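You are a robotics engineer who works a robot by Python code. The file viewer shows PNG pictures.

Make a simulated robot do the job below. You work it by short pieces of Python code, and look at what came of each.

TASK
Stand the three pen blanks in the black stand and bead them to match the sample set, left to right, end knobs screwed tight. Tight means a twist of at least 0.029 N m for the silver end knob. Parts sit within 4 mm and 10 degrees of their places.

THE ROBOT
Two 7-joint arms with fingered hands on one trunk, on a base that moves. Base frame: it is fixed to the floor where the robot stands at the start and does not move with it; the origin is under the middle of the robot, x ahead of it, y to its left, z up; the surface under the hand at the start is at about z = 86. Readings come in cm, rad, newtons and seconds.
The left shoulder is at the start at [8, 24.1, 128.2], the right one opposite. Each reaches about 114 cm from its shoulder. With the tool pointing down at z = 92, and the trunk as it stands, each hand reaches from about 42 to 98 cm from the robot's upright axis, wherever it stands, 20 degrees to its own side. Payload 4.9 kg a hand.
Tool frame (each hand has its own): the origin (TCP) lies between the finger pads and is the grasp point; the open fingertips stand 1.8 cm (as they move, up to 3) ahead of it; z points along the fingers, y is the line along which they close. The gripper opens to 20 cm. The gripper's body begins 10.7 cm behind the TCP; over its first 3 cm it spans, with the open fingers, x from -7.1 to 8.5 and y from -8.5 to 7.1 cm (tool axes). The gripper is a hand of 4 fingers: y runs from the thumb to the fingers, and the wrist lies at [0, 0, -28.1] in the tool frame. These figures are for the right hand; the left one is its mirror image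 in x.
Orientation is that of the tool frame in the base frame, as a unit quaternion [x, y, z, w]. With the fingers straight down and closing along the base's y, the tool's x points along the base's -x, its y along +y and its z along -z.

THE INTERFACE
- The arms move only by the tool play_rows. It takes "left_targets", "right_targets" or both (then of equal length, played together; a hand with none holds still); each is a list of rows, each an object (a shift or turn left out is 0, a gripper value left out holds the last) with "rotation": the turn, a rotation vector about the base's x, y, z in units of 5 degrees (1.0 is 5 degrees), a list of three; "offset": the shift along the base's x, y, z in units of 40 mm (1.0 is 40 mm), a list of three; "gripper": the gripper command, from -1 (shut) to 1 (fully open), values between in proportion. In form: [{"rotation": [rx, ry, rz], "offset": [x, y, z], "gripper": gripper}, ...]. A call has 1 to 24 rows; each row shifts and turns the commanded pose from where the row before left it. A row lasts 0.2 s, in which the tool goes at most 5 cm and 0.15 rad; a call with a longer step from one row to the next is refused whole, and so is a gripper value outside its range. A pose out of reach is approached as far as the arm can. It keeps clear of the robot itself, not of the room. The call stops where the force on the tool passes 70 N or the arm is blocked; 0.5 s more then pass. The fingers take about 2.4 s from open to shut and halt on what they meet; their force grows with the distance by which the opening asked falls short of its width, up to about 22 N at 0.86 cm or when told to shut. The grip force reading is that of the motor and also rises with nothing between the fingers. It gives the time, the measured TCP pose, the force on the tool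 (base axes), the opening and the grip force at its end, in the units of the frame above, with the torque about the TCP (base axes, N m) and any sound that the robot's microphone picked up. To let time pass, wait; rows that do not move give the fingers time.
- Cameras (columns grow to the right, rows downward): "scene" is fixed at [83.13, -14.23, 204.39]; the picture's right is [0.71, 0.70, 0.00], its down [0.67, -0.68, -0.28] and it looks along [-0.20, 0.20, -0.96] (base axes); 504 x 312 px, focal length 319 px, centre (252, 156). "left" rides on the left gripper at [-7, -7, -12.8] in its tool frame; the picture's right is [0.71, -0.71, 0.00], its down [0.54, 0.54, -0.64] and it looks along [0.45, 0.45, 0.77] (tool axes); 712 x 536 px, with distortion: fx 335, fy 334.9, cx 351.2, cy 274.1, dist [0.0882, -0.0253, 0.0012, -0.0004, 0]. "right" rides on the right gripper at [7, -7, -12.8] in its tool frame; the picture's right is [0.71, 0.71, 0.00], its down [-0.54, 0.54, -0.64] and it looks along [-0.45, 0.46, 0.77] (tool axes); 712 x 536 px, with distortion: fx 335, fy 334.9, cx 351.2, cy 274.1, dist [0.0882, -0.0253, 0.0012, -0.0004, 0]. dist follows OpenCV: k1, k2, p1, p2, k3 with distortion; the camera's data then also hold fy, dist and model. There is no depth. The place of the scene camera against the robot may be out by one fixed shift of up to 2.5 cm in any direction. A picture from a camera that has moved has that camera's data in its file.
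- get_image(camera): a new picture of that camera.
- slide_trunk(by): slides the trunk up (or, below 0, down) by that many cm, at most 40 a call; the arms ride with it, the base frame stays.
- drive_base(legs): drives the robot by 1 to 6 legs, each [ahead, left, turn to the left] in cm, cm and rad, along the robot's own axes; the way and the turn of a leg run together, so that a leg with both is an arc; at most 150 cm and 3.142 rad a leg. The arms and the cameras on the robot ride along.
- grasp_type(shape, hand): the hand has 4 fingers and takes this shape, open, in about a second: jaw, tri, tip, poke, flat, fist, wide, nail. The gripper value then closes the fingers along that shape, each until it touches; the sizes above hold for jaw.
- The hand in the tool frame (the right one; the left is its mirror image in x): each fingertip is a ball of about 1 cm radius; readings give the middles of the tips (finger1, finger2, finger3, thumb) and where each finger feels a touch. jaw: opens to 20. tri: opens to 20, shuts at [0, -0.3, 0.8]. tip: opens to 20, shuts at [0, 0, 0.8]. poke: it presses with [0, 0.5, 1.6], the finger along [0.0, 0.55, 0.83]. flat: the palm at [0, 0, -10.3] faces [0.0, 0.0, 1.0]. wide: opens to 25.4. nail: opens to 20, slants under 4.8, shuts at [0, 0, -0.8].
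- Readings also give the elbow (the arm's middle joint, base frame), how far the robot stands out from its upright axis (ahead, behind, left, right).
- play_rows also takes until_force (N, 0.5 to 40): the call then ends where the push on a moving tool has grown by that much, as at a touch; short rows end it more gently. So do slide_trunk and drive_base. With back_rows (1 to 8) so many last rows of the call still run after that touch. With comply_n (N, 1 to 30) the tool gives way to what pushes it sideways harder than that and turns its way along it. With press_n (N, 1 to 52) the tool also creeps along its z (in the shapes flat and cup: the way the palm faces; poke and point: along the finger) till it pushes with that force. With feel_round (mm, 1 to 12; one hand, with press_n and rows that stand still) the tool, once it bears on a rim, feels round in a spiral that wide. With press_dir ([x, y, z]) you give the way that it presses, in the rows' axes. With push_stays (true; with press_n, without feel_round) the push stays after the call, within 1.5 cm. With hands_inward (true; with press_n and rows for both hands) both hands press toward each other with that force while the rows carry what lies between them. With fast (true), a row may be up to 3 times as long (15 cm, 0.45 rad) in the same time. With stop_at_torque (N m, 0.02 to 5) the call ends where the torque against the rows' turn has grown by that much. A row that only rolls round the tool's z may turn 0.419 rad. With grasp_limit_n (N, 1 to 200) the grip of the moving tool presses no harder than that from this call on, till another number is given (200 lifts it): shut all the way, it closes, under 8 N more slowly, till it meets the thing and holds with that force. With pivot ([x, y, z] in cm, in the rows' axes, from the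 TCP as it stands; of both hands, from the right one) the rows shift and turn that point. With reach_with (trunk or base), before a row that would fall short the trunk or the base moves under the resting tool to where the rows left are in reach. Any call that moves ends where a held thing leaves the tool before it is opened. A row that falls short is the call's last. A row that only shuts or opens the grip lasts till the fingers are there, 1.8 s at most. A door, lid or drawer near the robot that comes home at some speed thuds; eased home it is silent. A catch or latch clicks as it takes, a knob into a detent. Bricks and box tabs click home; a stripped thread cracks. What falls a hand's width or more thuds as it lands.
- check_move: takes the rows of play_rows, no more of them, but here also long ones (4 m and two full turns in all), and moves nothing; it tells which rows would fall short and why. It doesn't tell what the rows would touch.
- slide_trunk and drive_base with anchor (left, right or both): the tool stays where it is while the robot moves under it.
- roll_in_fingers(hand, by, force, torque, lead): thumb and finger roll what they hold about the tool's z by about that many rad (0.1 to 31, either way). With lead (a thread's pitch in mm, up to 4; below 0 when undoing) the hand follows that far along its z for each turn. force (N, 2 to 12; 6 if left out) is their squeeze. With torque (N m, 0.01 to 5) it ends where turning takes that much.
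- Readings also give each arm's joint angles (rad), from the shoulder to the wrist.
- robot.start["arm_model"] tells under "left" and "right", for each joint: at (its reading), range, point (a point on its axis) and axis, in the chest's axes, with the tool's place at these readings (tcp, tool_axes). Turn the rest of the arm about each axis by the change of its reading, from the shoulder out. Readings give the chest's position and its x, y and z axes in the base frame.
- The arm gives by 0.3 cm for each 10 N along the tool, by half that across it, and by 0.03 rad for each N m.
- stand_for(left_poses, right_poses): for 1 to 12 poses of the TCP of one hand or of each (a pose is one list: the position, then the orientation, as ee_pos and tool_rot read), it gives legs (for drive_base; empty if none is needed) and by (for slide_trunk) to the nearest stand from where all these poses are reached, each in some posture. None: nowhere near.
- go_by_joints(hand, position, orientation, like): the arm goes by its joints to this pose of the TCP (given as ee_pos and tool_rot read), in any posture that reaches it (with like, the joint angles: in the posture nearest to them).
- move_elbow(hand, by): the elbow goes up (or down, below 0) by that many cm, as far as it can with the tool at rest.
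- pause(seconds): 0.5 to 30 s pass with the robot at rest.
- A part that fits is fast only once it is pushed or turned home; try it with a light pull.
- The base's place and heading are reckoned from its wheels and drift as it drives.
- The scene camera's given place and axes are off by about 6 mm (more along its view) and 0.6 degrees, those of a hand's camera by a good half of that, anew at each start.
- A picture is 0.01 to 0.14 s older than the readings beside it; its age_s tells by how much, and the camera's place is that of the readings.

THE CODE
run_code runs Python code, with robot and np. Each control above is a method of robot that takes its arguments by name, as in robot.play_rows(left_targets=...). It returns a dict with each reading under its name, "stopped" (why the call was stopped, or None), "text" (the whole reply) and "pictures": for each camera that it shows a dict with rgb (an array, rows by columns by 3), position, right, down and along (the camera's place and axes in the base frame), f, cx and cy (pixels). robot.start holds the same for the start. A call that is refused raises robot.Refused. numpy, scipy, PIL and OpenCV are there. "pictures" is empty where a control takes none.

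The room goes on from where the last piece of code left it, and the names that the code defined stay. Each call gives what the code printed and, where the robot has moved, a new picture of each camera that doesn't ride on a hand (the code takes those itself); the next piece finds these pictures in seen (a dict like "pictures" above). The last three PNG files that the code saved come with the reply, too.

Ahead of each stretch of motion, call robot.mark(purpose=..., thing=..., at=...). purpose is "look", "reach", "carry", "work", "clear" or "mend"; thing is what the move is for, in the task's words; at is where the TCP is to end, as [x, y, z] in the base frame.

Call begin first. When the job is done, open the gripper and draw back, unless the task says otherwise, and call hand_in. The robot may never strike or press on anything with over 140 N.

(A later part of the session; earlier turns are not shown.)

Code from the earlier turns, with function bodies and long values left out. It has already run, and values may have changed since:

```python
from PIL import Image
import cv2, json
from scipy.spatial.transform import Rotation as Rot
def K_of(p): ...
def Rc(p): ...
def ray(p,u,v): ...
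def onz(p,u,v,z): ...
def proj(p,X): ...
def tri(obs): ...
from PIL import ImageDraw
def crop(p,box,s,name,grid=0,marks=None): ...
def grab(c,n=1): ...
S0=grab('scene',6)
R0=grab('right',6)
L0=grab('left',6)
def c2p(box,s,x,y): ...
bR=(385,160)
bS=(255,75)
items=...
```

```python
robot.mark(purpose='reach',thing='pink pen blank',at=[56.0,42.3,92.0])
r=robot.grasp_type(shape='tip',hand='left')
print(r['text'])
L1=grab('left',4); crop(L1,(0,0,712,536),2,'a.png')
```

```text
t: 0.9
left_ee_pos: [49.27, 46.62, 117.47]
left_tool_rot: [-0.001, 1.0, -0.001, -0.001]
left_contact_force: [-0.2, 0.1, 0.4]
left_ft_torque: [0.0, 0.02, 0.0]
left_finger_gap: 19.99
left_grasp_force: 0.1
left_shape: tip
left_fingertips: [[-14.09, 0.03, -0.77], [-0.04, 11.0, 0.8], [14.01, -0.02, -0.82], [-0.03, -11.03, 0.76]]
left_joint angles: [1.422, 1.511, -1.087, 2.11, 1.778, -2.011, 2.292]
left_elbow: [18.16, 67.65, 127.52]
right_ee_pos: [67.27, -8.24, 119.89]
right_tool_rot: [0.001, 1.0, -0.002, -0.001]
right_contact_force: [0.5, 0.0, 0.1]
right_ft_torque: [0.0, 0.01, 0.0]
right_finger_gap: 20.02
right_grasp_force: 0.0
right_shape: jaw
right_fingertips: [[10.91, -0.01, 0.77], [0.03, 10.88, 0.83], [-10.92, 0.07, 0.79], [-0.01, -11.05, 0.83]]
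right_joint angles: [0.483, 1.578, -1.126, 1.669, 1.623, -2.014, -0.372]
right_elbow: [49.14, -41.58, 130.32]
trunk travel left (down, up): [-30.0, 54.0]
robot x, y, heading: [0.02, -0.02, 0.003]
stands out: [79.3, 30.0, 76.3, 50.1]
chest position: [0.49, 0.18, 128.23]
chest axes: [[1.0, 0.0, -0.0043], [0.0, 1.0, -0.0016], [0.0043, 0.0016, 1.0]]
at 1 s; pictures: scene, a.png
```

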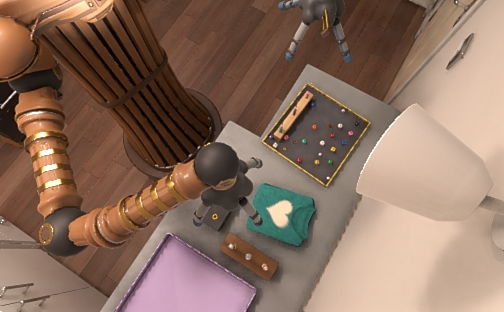

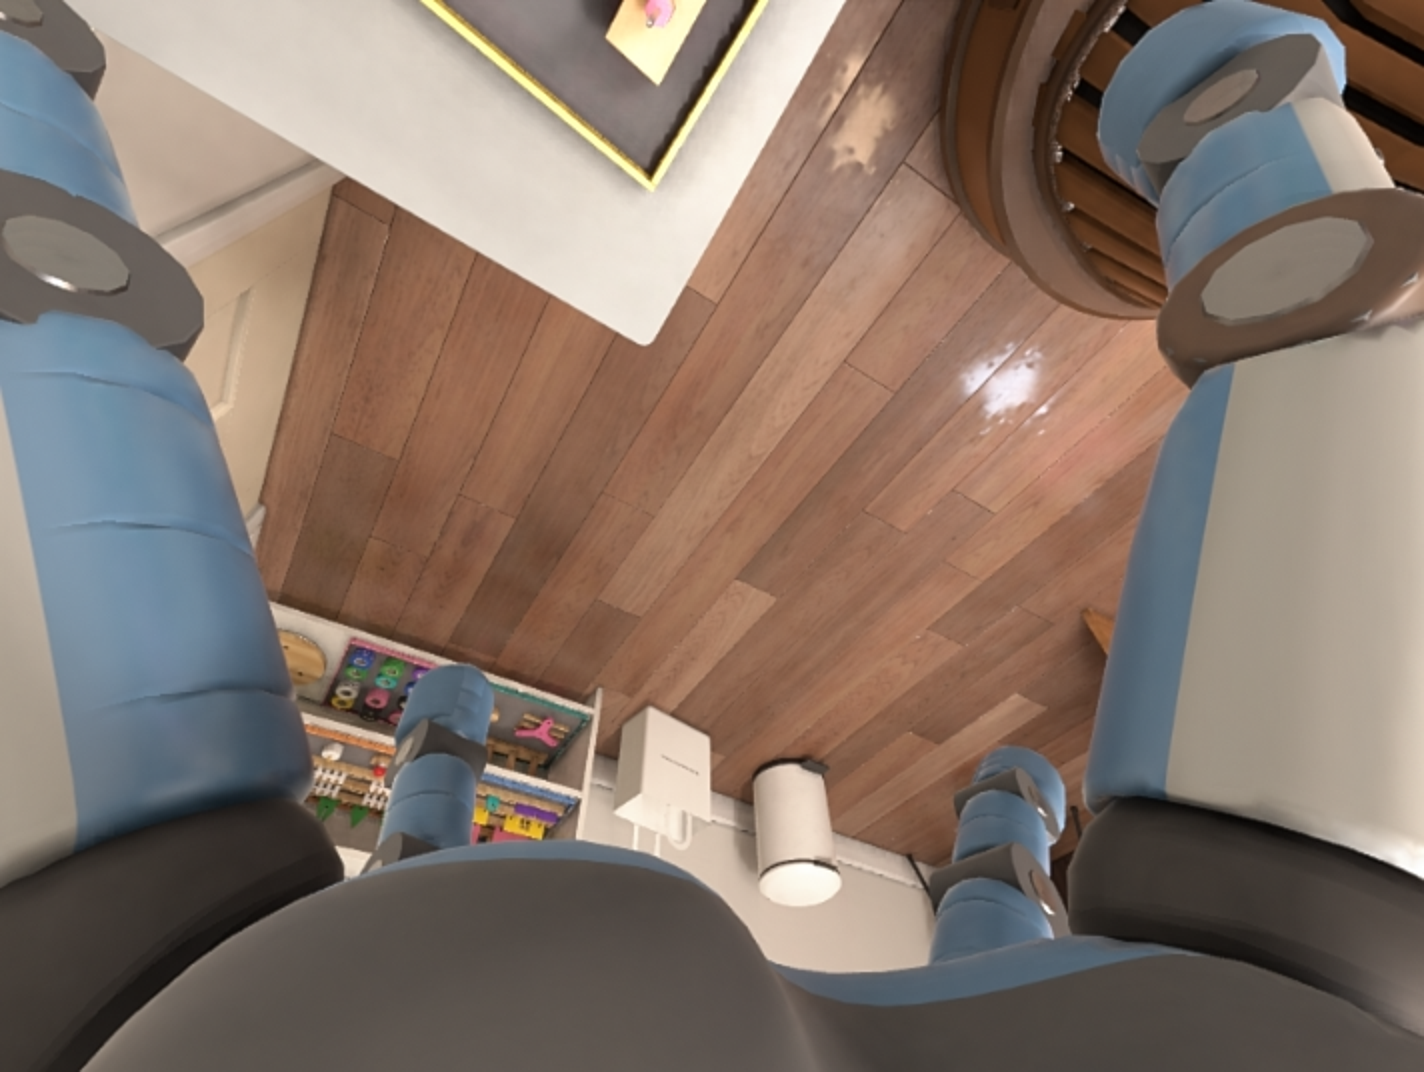

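```python
from scipy.spatial.transform import Slerp
from scipy.interpolate import CubicSpline, PchipInterpolator
st=r
RD=Rot.from_matrix(np.diag([-1.,1,-1]))
def Rpsi(psi): return Rot.from_euler('z',psi,degrees=True)*RD
def pose(h='left',s=None):
    s=s or st; return np.array(s[h+'_ee_pos'],float),Rot.from_quat(s[h+'_tool_rot'])
def psi_of(R):
    y=R.as_matrix()[:,1]; a=np.degrees(np.arctan2(-y[0],y[1])); return a if a<60 else a-360
def g_of(gap): return float(np.clip(gap/10.-1,-1,1))
def mkrows(P,Rs,G=None):
    rows=[]
    for i in range(1,len(P)):
        d={'offset':[float(x) for x in (P[i]-P[i-1])/4],'rotation':[float(x) for x in np.degrees((Rs[i]*Rs[i-1].inv()).as_rotvec())/5]}
        if G is not None and G[i] is not None: d['gripper']=float(G[i])
        rows.append(d)
    return rows
def ease(n):
    t=np.linspace(0,1,n+1)
    if n<=2: return t
    return 0.35*t+0.65*(0.5-0.5*np.cos(np.pi*t))
def chaikin(W,it=4):
    W=[np.array(w,float) for w in W]
    if len(W)<3: return np.array(W)
    out=[W[0]]
    for i in range(1,len(W)-1):
        a,b,c=W[i-1],W[i],W[i+1]
        la=np.linalg.norm(b-a);lc=np.linalg.norm(c-b)
        ra=min(la*(0.5 if i>1 else 0.6),5);rc=min(lc*(0.5 if i<len(W)-2 else 0.6),5)
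        p0=b+(a-b)/la*ra;p2=b+(c-b)/lc*rc
        for t in np.linspace(0,1,12): out.append((1-t)**2*p0+2*t*(1-t)*b+t*t*p2)
    out.append(W[-1]); return np.array(out)
def path(h,W,R1=None,gap=None,n=None,vmax=4.0,rot_span=(0,1),grip_span=(0,1),gap0=None):
    p0,R0_=pose(h); C=chaikin([p0]+list(W))
    s=np.r_[0,np.cumsum(np.linalg.norm(np.diff(C,axis=0),axis=1))]; Ltot=max(s[-1],1e-9)
    if R1 is None: rv=np.zeros(3); yaw=0
    elif isinstance(R1,Rot): rv=(R1*R0_.inv()).as_rotvec(); yaw=0
    else:
        yaw=np.radians(R1-psi_of(R0_)); rv=((Rot.from_rotvec([0,0,-yaw])*Rpsi(R1))*R0_.inv()).as_rotvec()
    for m in ([n] if n else range(1,25)):
        e=ease(m); P=np.array([[np.interp(x*Ltot,s,C[:,k]) for k in range(3)] for x in e])
        t=np.linspace(0,1,m+1)
        a=np.clip((t-rot_span[0])/(rot_span[1]-rot_span[0]),0,1); a=0.7*a+0.3*(0.5-0.5*np.cos(np.pi*a))
        Rs=[Rot.from_rotvec([0,0,yaw*x])*Rot.from_rotvec(rv*x)*R0_ for x in a]
        if np.linalg.norm(np.diff(P,axis=0),axis=1).max()<=vmax and max((Rs[i+1]*Rs[i].inv()).magnitude() for i in range(m))<0.147: break
    G=None
    if gap is not None:
        g0=st[h+'_finger_gap'] if gap0 is None else gap0
        a=np.clip((t-grip_span[0])/(grip_span[1]-grip_span[0]),0,1)
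        G=[g_of(g0+(gap-g0)*x) if x>0 else None for x in a]
    return mkrows(P,Rs,G)
def show(r,h='left'):
    p,R=pose(h,r); z=R.as_matrix()[:,2]
    print(f"t={r['t']} {h} pos {p} psi {psi_of(R):.2f} z {z} F {r[h+'_contact_force']} T {r[h+'_ft_torque']} gap {r[h+'_finger_gap']} gf {r[h+'_grasp_force']} stopped={r['stopped']}")
    keys=('t:','left_','right_','trunk','robot x','stands','chest')
    ex=[l for l in r['text'].split('\n') if not l.startswith(keys) or 'touch' in l or 'mean' in l]
    if ex: print('   ',ex)
def play(rows,h='left',**kw):
    global st
    st=robot.play_rows(**{h+'_targets':rows},**kw); show(st,h); return st
# right parking pose
az=np.radians(85);el=np.radians(15)
zt=np.array([np.cos(az)*np.cos(el),np.sin(az)*np.cos(el),-np.sin(el)])
dn=np.array([0,0,-1.]);dn-=zt*(dn@zt);dn/=np.linalg.norm(dn)   # camera side = (x-y)/sqrt2
sd=np.cross(zt,dn)
xt=(dn+sd)/2**.5; yt=np.cross(zt,xt)
Rpark=Rot.from_matrix(np.c_[xt,yt,zt]); print(Rpark.apply([7,-7,-12.8]),Rpark.apply([0,0,-28.1]))
rr=path('right',[[62.5,-36.5,104]],Rpark,gap=0.6,n=14)
ll=path('left',[[56.0,42.3,106]],-60,gap=4,n=14)
print(robot.check_move(left_targets=ll,right_targets=rr)['text'])
# socket hexagon
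for xy in [(652,320),(681,340),(679,378),(650,399),(622,378),(624,339)]:
    print(onz(R0,*c2p((265,0),6,*xy),89))
```

```text
[ -1.301 -14.869  -6.249] [ -2.366 -27.039   7.273]
every row is in reach
left fingertips at the last pose, as now bent (base frame): [[62.9, 30.0, 107.1], [65.4, 47.7, 105.5], [48.8, 54.5, 107.0], [46.3, 36.8, 105.4]]
right fingertips at the last pose, as now bent (base frame): [[54.6, -37.2, 96.4], [55.0, -33.2, 111.3], [70.3, -34.6, 111.3], [70.1, -38.5, 96.3]]
[62.655 -9.761 89.   ]
[62.485 -9.175 89.   ]
[62.886 -8.782 89.   ]
[63.47  -8.924 89.   ]
[63.615 -9.519 89.   ]
[63.195 -9.914 89.   ]
at 1 s; pictures: scene
```

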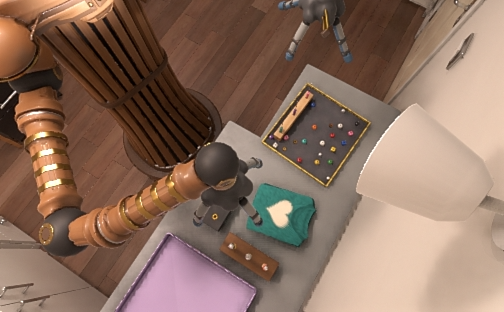

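```python
rr=path('right',[[62.5,-36.5,104]],Rpark,gap=2.0,n=17)
ll=path('left',[[56.0,42.3,105]],-120,gap=4,n=17)
print(robot.check_move(left_targets=ll,right_targets=rr)['text'])
robot.mark(purpose='reach',thing='pink pen blank',at=[56.0,42.3,105])
st=robot.play_rows(left_targets=ll,right_targets=rr); print(st['text'])
L2=grab('left',5); R2=grab('right',5)
crop(L2,(0,0,712,536),2,'a.png',50); crop(R2,(0,0,712,536),2,'b.png',50)
```

```text
every row is in reach
left fingertips at the last pose, as now bent (base frame): [[48.8, 30.0, 106.1], [65.4, 36.7, 104.5], [62.9, 54.4, 106.0], [46.4, 47.8, 104.4]]
right fingertips at the last pose, as now bent (base frame): [[54.6, -37.1, 96.4], [55.0, -33.2, 111.3], [70.3, -34.6, 111.3], [70.0, -38.5, 96.3]]
t: 5.5
left_ee_pos: [55.9, 42.23, 105.33]
left_tool_rot: [0.867, 0.498, -0.001, 0.001]
left_contact_force: [1.0, 0.2, 0.3]
left_ft_torque: [-0.02, 0.02, 0.01]
left_finger_gap: 4.08
left_grasp_force: 0.2
left_shape: tip
left_fingertips: [[-14.33, 0.0, -1.08], [-0.02, 3.01, 0.81], [14.42, 0.02, -1.08], [0.04, -3.02, 0.77]]
left_joint angles: [1.335, 1.538, -1.417, 2.07, 1.616, -1.717, 0.206]
left_elbow: [22.36, 66.57, 127.35]
right_ee_pos: [62.58, -36.66, 104.12]
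right_tool_rot: [-0.27, 0.743, 0.553, 0.261]
right_contact_force: [-0.4, 0.1, 0.5]
right_ft_torque: [0.0, 0.05, -0.01]
right_finger_gap: 2.15
right_grasp_force: 0.1
right_shape: jaw
right_fingertips: [[1.1, -0.15, 0.3], [0.04, 1.07, 0.26], [-1.1, -0.1, 0.22], [0.04, -1.27, 0.37]]
right_joint angles: [1.271, 0.794, -0.979, 1.553, 2.054, -1.723, -1.99]
right_elbow: [21.08, -55.1, 98.15]
left joints allow a turn about the tool's z of: [3.142, -2.793]
right joints allow a turn about the tool's z of: [5.411, -1.047]
trunk travel left (down, up): [-30.0, 54.0]
robot x, y, heading: [0.02, -0.02, 0.003]
stands out: [68.7, 30.0, 74.8, 69.2]
chest position: [0.46, 0.02, 128.09]
chest axes: [[1.0, 0.0, -0.0034], [0.0, 1.0, 0.0], [0.0034, 0.0, 1.0]]
at 6 s; pictures: scene, a.png, b.png
```

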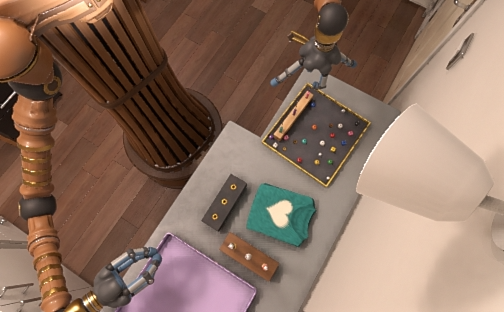

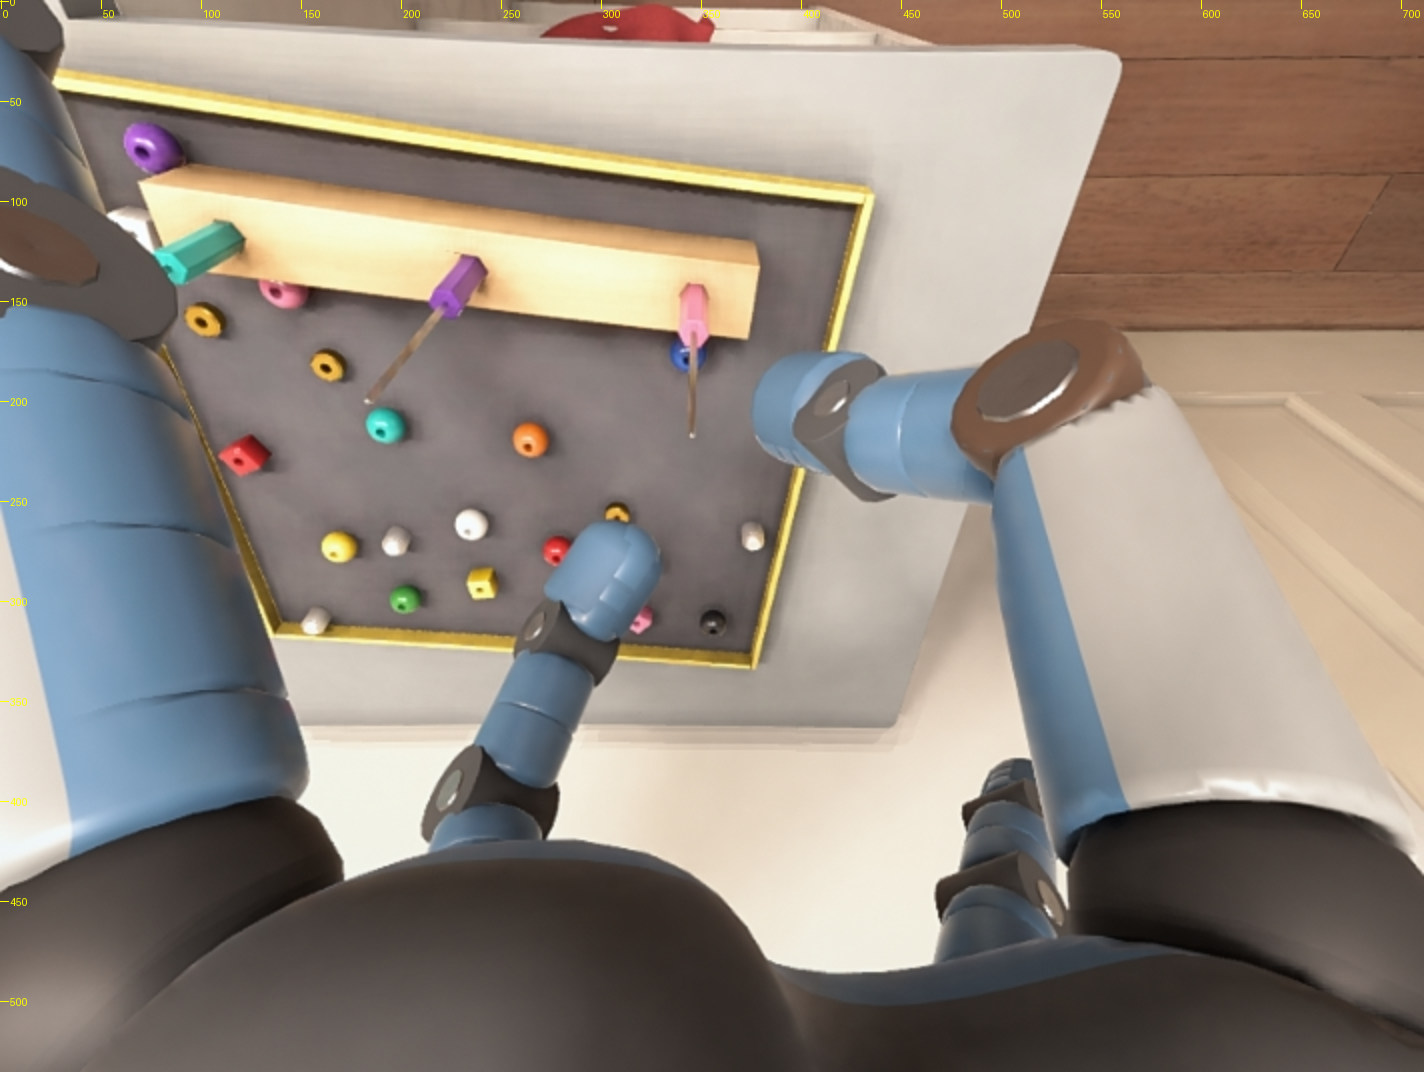

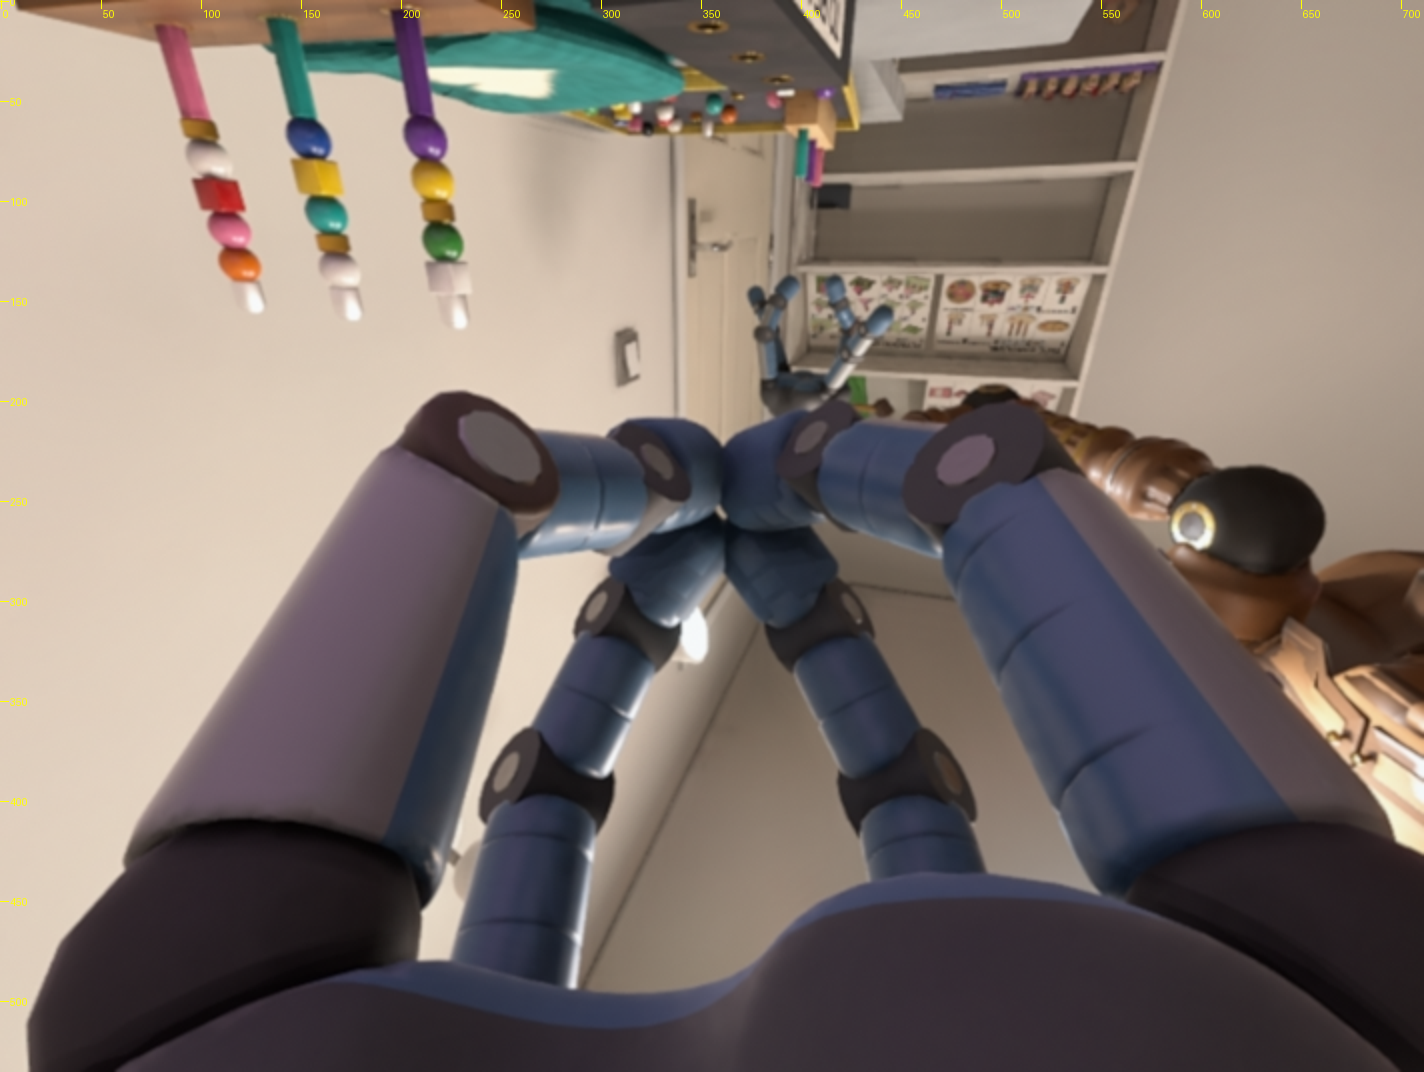

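```python
im=crop(R2,(0,0,440,175),3,None); im.rotate(180).save('a.png')
crop(L2,(60,50,400,230),4,'b.png',20)
crop(L2,(320,130,372,230),12,'c.png',10)
```

```text
at 6 s; pictures: a.png, b.png, c.png
```

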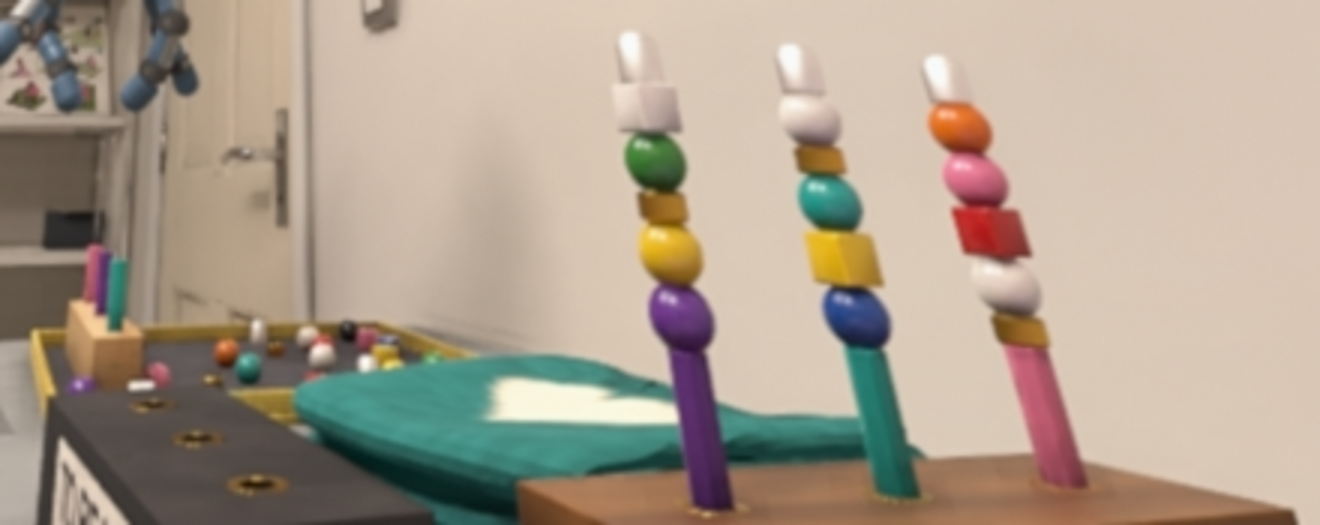

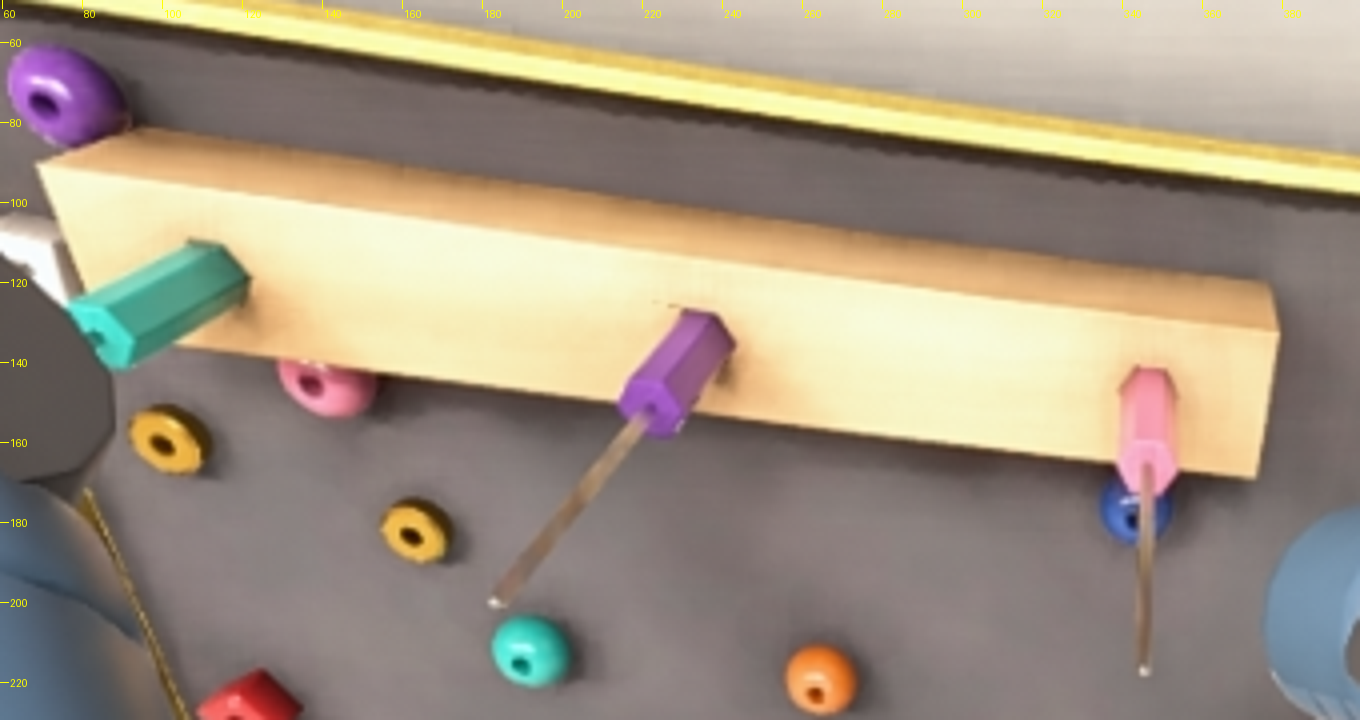

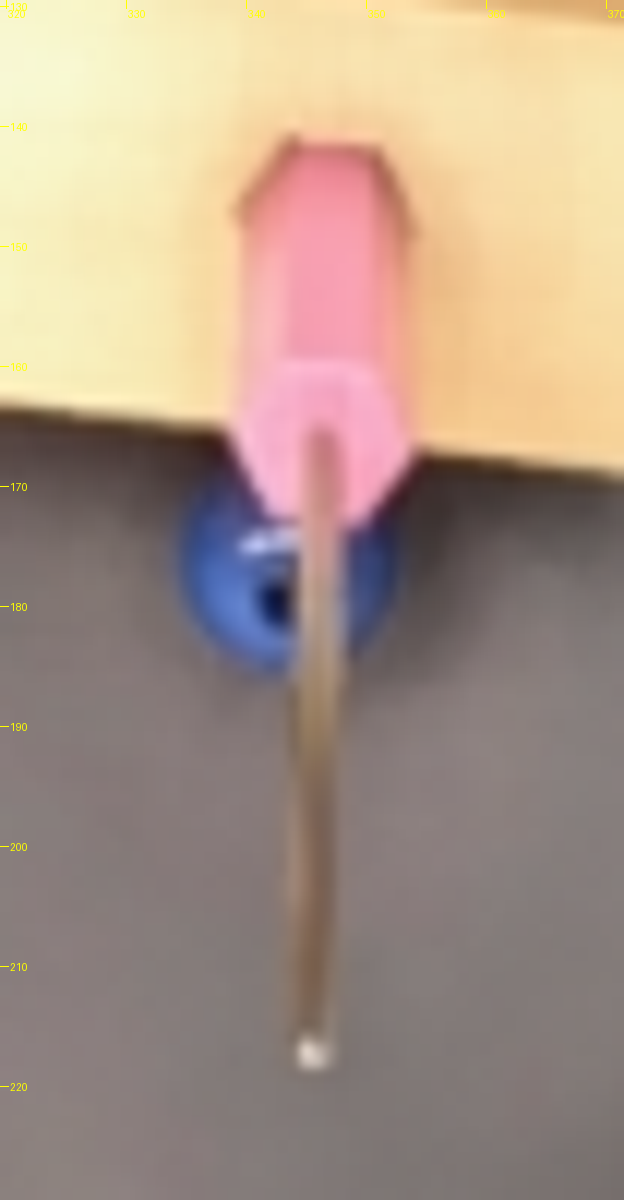

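```python
from scipy.ndimage import map_coordinates, gaussian_filter
from scipy.optimize import least_squares
def rays_cam(p,uv):
    xy=cv2.undistortPointsIter(np.array(uv,float).reshape(-1,1,2),K_of(p),np.array(p.get('dist',np.zeros(5)),float),None,None,(3,50,1e-10))[:,0]
    r=np.c_[xy,np.ones(len(xy))]; return r/np.linalg.norm(r,axis=1)[:,None]
def pix_cam(p,Xc):
    uv,_=cv2.projectPoints(np.atleast_2d(Xc).astype(float),np.zeros(3),np.zeros(3),K_of(p),np.array(p.get('dist',np.zeros(5)),float)); return uv[:,0,:]
def samp(img,uv):
    uv=np.array(uv,float); return np.stack([map_coordinates(img[...,c],[uv[...,1],uv[...,0]],order=1,mode='nearest') for c in range(3)],-1)
def cone(ax,a,ph):
    e1=np.cross([0,1.,0],ax);e1/=np.linalg.norm(e1);e2=np.cross(ax,e1)
    return np.cos(a)[...,None]*ax+np.sin(a)[...,None]*(np.cos(ph)[...,None]*e1+np.sin(ph)[...,None]*e2)
def fit_sphere(p,u,v,rpx,arc=None,w=3.0,its=3,fixa=None):
    img=p['rgb'].astype(float); ax=rays_cam(p,[(u,v)])[0]; a=rpx/p['f']*ax[2]**1.3 if fixa is None else fixa
    ph=np.radians(np.arange(0,360,5.)) if arc is None else np.radians(np.concatenate([np.arange(x,y,4.) for x,y in arc]))
    for it in range(its):
        ww=w if it==0 else max(1.5,w*0.6)
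        da=np.linspace(-ww,ww,41)/p['f']*ax[2]
        A,PH=np.meshgrid(a+da,ph); uv=pix_cam(p,cone(ax,A,PH).reshape(-1,3)).reshape(len(ph),-1,2)
        I=samp(img,uv); g=np.linalg.norm(gaussian_filter(I,(0,0.6*20/ww*0.7,0),order=(0,1,0),mode='nearest'),axis=2)
        k=g[:,2:-2].argmax(1)+2; E=cone(ax,a+da[k],ph); wt=np.sqrt(np.minimum(g.max(1)/np.median(g.max(1)),1.3))
        def res(x):
            b=np.array([x[0],x[1],1.]);b/=np.linalg.norm(b); return (np.arccos(E@b)-(x[2] if fixa is None else fixa))*p['f']*wt
        s=least_squares(res,[ax[0]/ax[2],ax[1]/ax[2],a],loss='cauchy',f_scale=0.3)
        ax=np.array([s.x[0],s.x[1],1.]);ax/=np.linalg.norm(ax);a=s.x[2] if fixa is None else fixa
    return pix_cam(p,ax)[0],a,pix_cam(p,E),np.median(np.abs(s.fun))
OBS=[]  # (cam, pic, name, u, v, sigma)
def add(cam,p,name,uv,sig=0.4): OBS.append((cam,p,name,float(uv[0]),float(uv[1]),sig))
l2={'purple':(76,73.5,12.5),'teal':(192.3,212,9.5),'orange':(265,219,8.7),'yellow':(169,273,8.3),'white1':(235,261.5,8),'green':(202,299,7.3),'black':(356,311,6.3)}
mk=[]
for k,(u,v,rp) in l2.items():
    c,a,E,e=fit_sphere(L2,u,v,rp); add('left',L2,k,c); print(k,c,a,e); mk+=list(E[::6])
crop(L2,(50,50,400,330),4,'a.png',20,marks=mk)
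mk=[]
for k in ['purple','teal','orange','yellow','white1','green','red','white2']:
    u,v=c2p(bR,6,*items[k][0]); c,a,E,e=fit_sphere(R0,u,v,5.6,w=2); add('right',R0,k,c); print('R',k,c,a,e); mk+=list(E[::9])
    add('scene',S0,k,c2p(bS,10,*items[k][1]),0.35)
crop(R0,(385,160,615,365),6,'b.png',20,marks=mk)
crop(L1,(290,0,390,105),10,'c.png',10)
```

```text
purple [76.589 74.346] 0.022895381856537365 0.2169548202164796
teal [191.757 212.564] 0.020718091231164443 0.14921661797470667
orange [264.609 219.743] 0.022760663491484912 0.09299854876434233
yellow [168.878 273.346] 0.0186306207383012 0.1423568750374894
white1 [235.161 262.022] 0.020875108276387593 0.08521084336006007
green [202.771 298.759] 0.019067607231335205 0.16716964590898223
black [355.919 310.539] 0.018358746069381152 0.15669335465094342
R purple [544.796 196.976] 0.012744979861555079 0.1651715614241338
R teal [505.515 266.279] 0.011664962875084447 0.15517145345947436
R orange [531.703 284.998] 0.011390704120582757 0.185368385054826
R yellow [449.461 285.257] 0.012933796902318039 0.08819323895786421
R white1 [489.371 295.602] 0.0124409065730531 0.18077233683645536
R green [444.121 303.882] 0.013855646996479346 0.3656066941694819
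R red [500.035 310.963] 0.011836287004562802 0.21442680462387387
R white2 [516.151 323.305] 0.010547480660191734 0.14264666186943487
at 6 s; pictures: a.png, b.png, c.png
```

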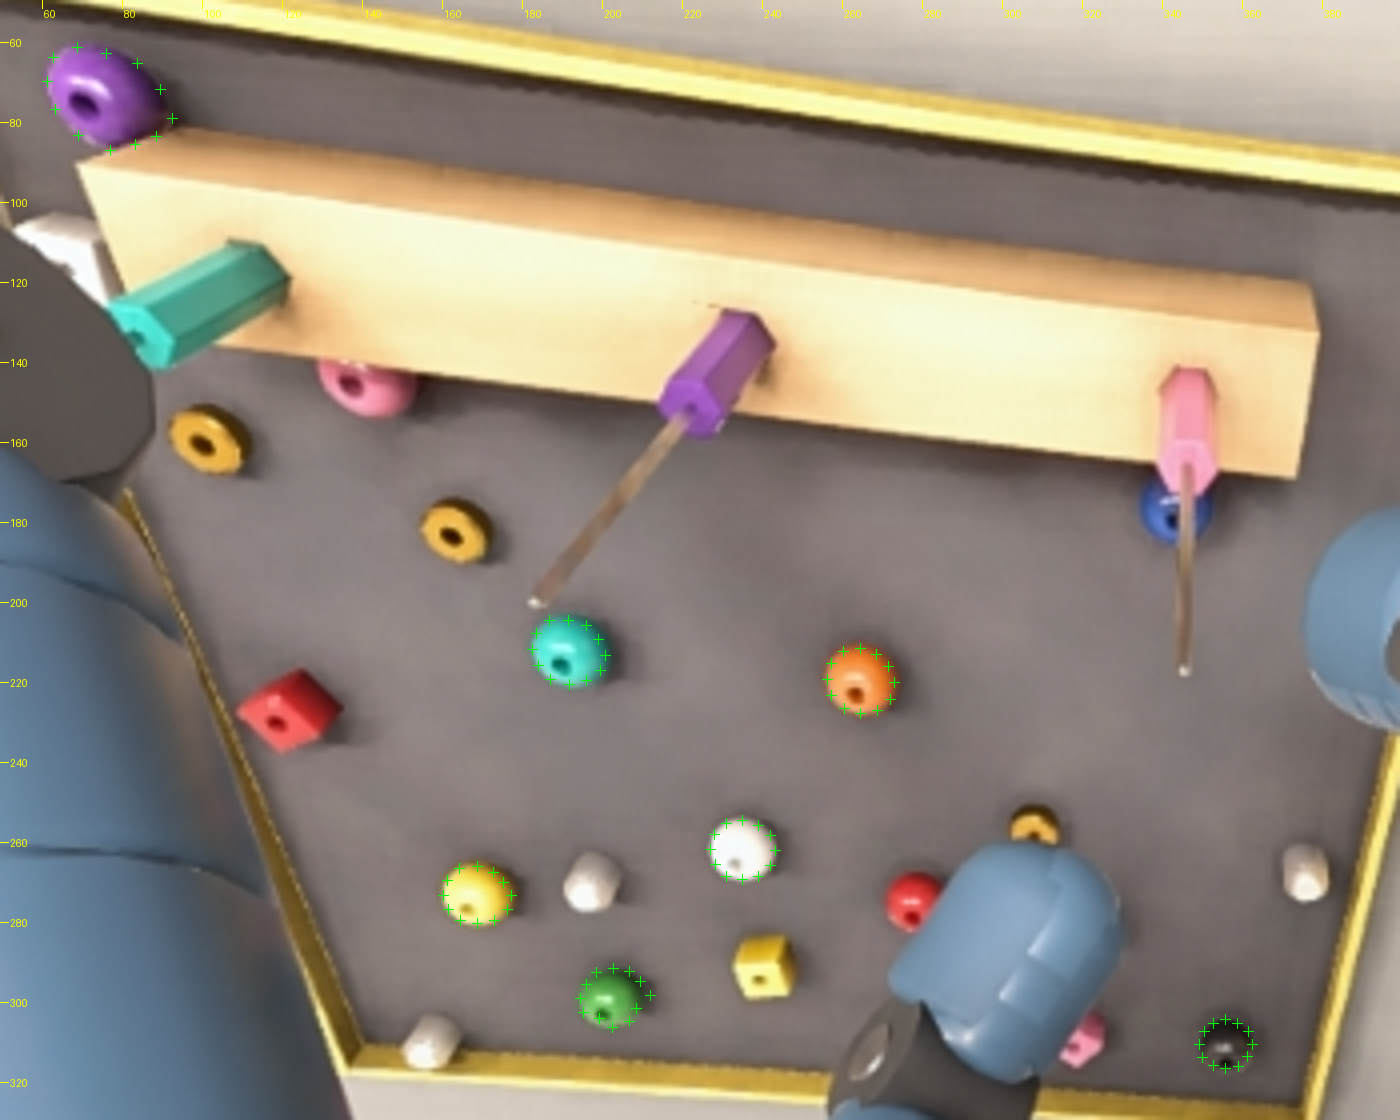

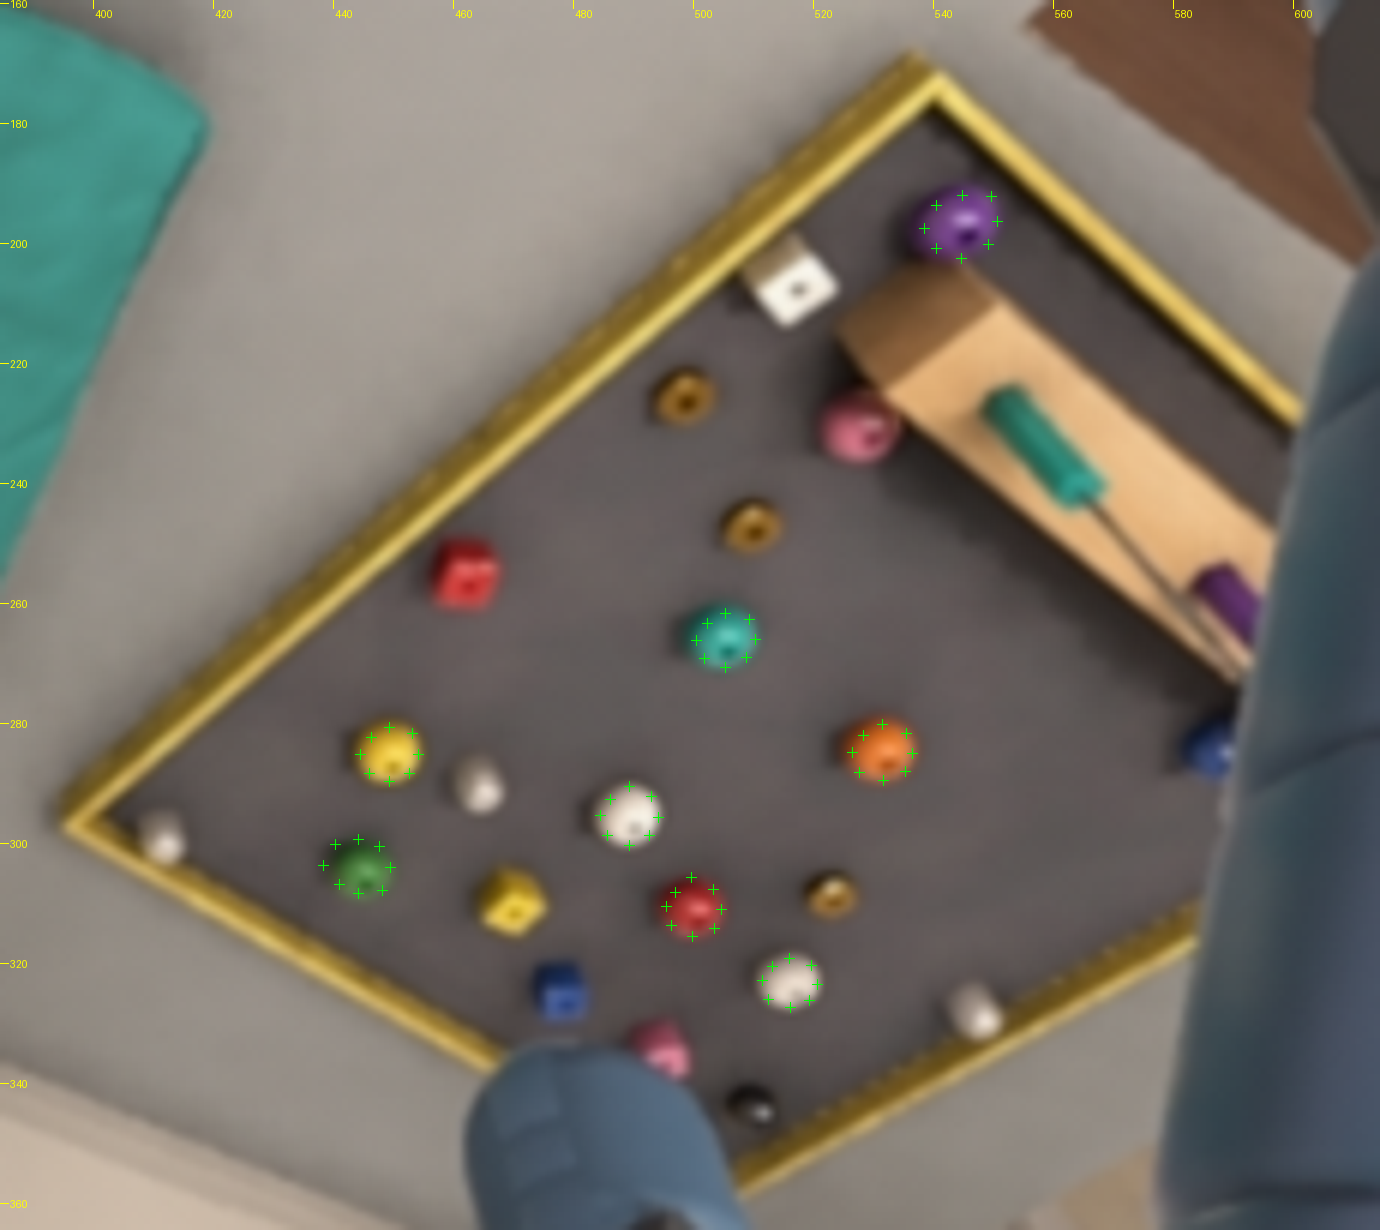

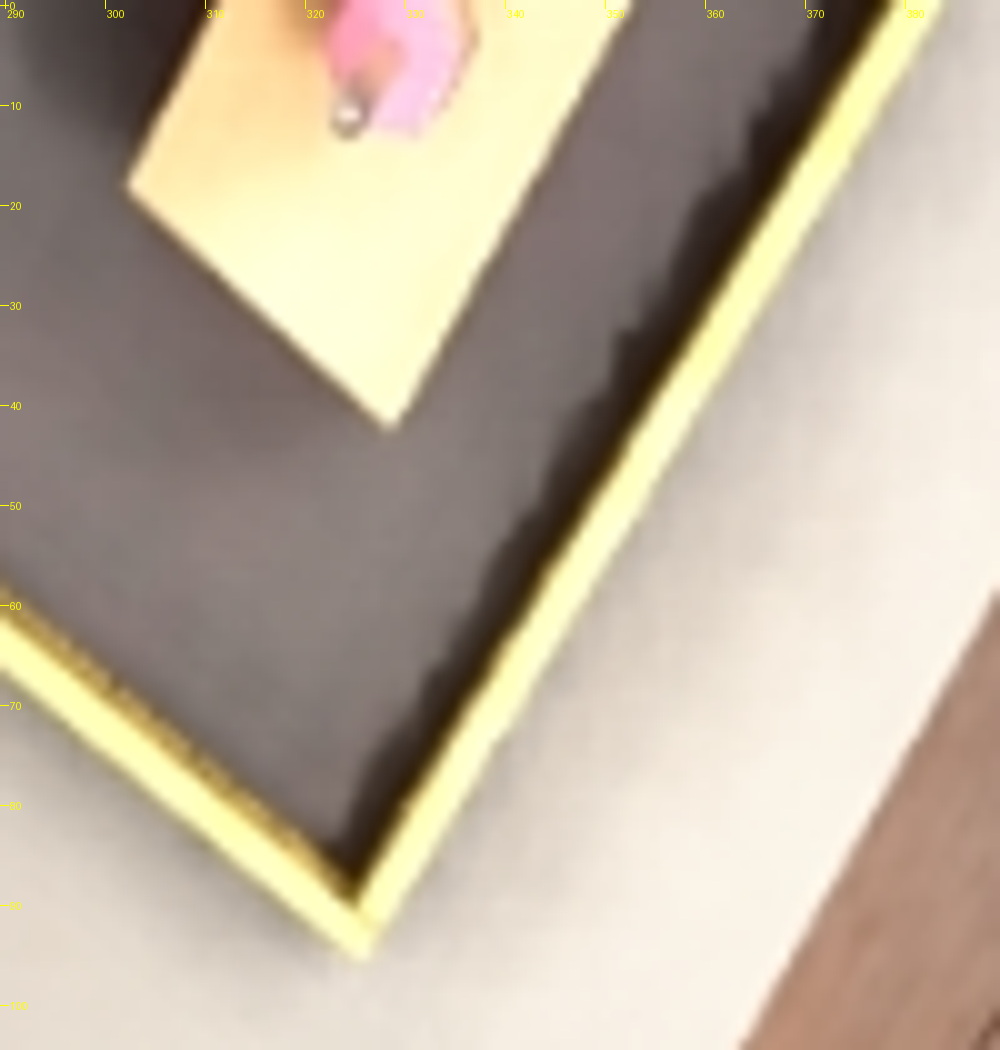

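```python
OBS=[o for o in OBS if o[0]=='left']
for k in ['purple','teal','orange','yellow','white1','green','red','white2','black','knobA','knobB','knobC','ycube','rcube','gold1','gold2','gold3','wcube','pink']:
    add('right',R0,k,c2p(bR,6,*items[k][0]),0.5); add('scene',S0,k,c2p(bS,10,*items[k][1]),0.35)
b2=(50,50)
for k,xy in {'knobA':(593,882),'knobB':(1306,872),'knobC':(431,1041),'ycube':(764,967),'rcube':(290,710),'gold1':(210,440),'gold2':(457,531),'red':(916,902),
   'pinktip':(1184,671),'rackFL':(1297,478),'rackNL':(1319,331),'rackNR':(77,165),'tealtop':(138,326),'pinktop':(1187,466)}.items(): add('left',L2,k,c2p(b2,4,*xy),0.5)
add('left',L2,'trayNL',(436.5,96.7),0.7)
for k,uv in {'pinktip':(324.4,11.0),'rackFL':(302.0,18.0),'rackNL':(328.5,42.6),'trayNL':(325.8,95.6)}.items(): add('left',L1,k,uv,0.4)
add('right',R0,'rackNR',c2p(bR,6,1001,302),0.6); add('right',R0,'tealtop',c2p(bR,6,1083,488),0.6)
for k,uv in {'s1':(320.3,19.6),'s2':(373.2,59.2),'s3':(419.7,93.3)}.items(): add('right',R0,k,uv,0.3)
S1=grab('scene',5)
crop(S1,(195,165,260,240),12,'a.png',10)
crop(R2,(330,0,440,105),10,'b.png',10)
DEL={'left':np.zeros(6),'right':np.zeros(6),'scene':np.zeros(6)}
def corr(p,cam,d=None):
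    d=DEL[cam] if d is None else d
    R=Rc(p).T; U,_,Vt=np.linalg.svd(R); R=U@Vt
    Rn=R@Rot.from_rotvec(d[3:]).as_matrix(); q=dict(p)
    q['position']=np.array(p['position'])+R@d[:3]; q['right'],q['down'],q['along']=Rn.T; return q
PT={}
def BA(extra=None,verbose=True):
    names=[n for n in dict.fromkeys(o[2] for o in OBS) if sum(o[2]==n for o in OBS)>1]
    obs=[o for o in OBS if o[2] in names]; idx={n:i for i,n in enumerate(names)}
    X0=np.array([PT[n] if n in PT else tri([(corr(o[1],o[0]),o[3],o[4]) for o in obs if o[2]==n])[0] for n in names])
    grp={}
    for o in obs: grp.setdefault(id(o[1]),[]).append(o)
    cams=['left','right','scene']
    sig=np.r_[[.3]*3,[.005]*3,[.3]*3,[.005]*3,[1.5]*3,[.01]*3]
    def res(x):
        X=x[18:].reshape(-1,3); out=[x[:18]/sig]
        for g in grp.values():
            c=g[0][0]; q=corr(g[0][1],c,x[6*cams.index(c):6*cams.index(c)+6])
            uv=np.atleast_2d(proj(q,X[[idx[o[2]] for o in g]]))
            out.append(((uv-np.array([[o[3],o[4]] for o in g]))/np.array([[o[5]] for o in g])).ravel())
        if extra: out.append(np.array(extra({n:X[i] for n,i in idx.items()},x[:6])))
        return np.concatenate(out)
    s=least_squares(res,np.r_[DEL['left'],DEL['right'],DEL['scene'],X0.ravel()],loss='soft_l1',x_scale=np.r_[sig,[.1]*X0.size])
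    for i,c in enumerate(cams): DEL[c]=s.x[6*i:6*i+6]
    for n,i in idx.items(): PT[n]=s.x[18+3*i:21+3*i]
    sd=np.sqrt(np.diag(np.linalg.inv(s.jac.T@s.jac)))
    for i,c in enumerate(cams): print(c,DEL[c][:3],np.degrees(DEL[c][3:]),'+-',sd[6*i:6*i+3],np.degrees(sd[6*i+3:6*i+6]))
    print('rms',np.sqrt(np.mean(s.fun[18:]**2)))
    if verbose:
        for n,i in idx.items(): print(n,PT[n],sd[18+3*i:21+3*i],[tuple(np.round(proj(corr(o[1],o[0]),PT[n])-np.array(o[3:5]),1).tolist()) for o in obs if o[2]==n])
BA()
```

```text
left [-0.078  0.095  0.06 ] [ 0.12   0.258 -0.032] +- [0.095 0.25  0.23 ] [0.244 0.237 0.204]
right [ 0.027 -0.079 -0.044] [-0.033  0.018  0.12 ] +- [0.272 0.255 0.252] [0.222 0.227 0.229]
scene [-0.822 -0.683  0.101] [ 0.164 -0.236 -0.07 ] +- [0.972 0.964 0.794] [0.448 0.457 0.265]
rms 0.29162128538125687
purple [57.201 20.705 87.546] [0.22  0.186 0.352] [(0.0, 0.0), (0.0, 0.0), (-0.1, 0.1)]
teal [67.422 28.42  87.528] [0.265 0.162 0.371] [(-0.0, -0.1), (-0.1, 0.2), (0.0, -0.0)]
orange [66.392 35.562 87.438] [0.266 0.156 0.389] [(-0.0, -0.0), (0.1, -0.1), (0.2, 0.1)]
yellow [76.52  25.606 87.5  ] [0.315 0.179 0.375] [(-0.1, -0.1), (-0.1, 0.1), (0.2, -0.1)]
white1 [72.901 32.845 87.456] [0.3   0.166 0.385] [(-0.0, -0.1), (-0.1, 0.1), (0.1, -0.2)]
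green [79.984 29.229 87.373] [0.339 0.181 0.385] [(-0.0, -0.1), (-0.0, 0.1), (0.1, -0.0)]
black [77.418 48.536 87.145] [0.357 0.234 0.436] [(-0.1, -0.1), (0.1, 0.2), (0.1, 0.0)]
red [73.647 37.867 87.397] [0.311 0.176 0.4  ] [(0.0, 0.1), (0.0, 0.0), (-0.0, -0.1)]
white2 [73.219 43.105 87.4  ] [0.321 0.311 0.484] [(0.1, -0.0), (0.0, 0.1)]
knobA [75.348 28.724 87.342] [0.312 0.175 0.382] [(0.2, -0.3), (0.1, 0.1), (-0.0, 0.2)]
knobB [69.794 48.955 87.096] [0.311 0.226 0.443] [(0.0, -0.0), (-0.2, 0.1), (0.1, 0.1)]
knobC [83.516 23.734 87.333] [0.361 0.196 0.386] [(0.1, -0.2), (-0.3, 0.2), (0.1, 0.3)]
ycube [77.469 33.693 87.436] [0.33  0.179 0.393] [(-0.1, 0.0), (-0.3, -0.1), (0.1, 0.1)]
rcube [71.168 21.544 87.459] [0.283 0.183 0.365] [(-0.0, -0.2), (-0.1, -0.1), (0.0, 0.1)]
gold1 [64.126 20.873 87.141] [0.249 0.183 0.359] [(-0.0, 0.0), (0.1, -0.0), (-0.0, -0.0)]
gold2 [64.981 25.882 87.101] [0.253 0.168 0.368] [(-0.1, 0.0), (-0.2, -0.1), (0.0, 0.0)]
gold3 [70.476 40.867 86.933] [0.306 0.32  0.49 ] [(-0.2, 0.0), (-0.1, -0.3)]
wcube [60.628 19.342 87.524] [0.239 0.299 0.502] [(0.1, -0.0), (0.1, 0.1)]
pink [61.486 24.555 87.549] [0.244 0.289 0.48 ] [(-0.0, 0.0), (-0.0, -0.0)]
pinktip [ 56.357  41.967 100.731] [0.211 0.043 0.738] [(-0.2, -0.0), (-0.1, 0.1)]
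rackFL [57.571 44.734 89.054] [0.275 0.083 1.217] [(-0.1, -0.0), (-0.0, 0.0)]
rackNL [54.523 44.304 88.893] [0.187 0.083 1.329] [(0.4, 0.0), (0.1, -0.2)]
rackNR [57.624 21.427 90.005] [0.221 0.184 0.342] [(-0.0, -0.1), (-0.2, 0.3)]
tealtop [58.609 24.088 93.674] [0.223 0.167 0.326] [(0.0, 0.2), (0.2, -0.5)]
trayNL [51.326 48.462 86.406] [0.087 0.258 1.586] [(-0.1, -0.0), (-0.0, 0.0)]
at 6 s; pictures: a.png, b.png
```

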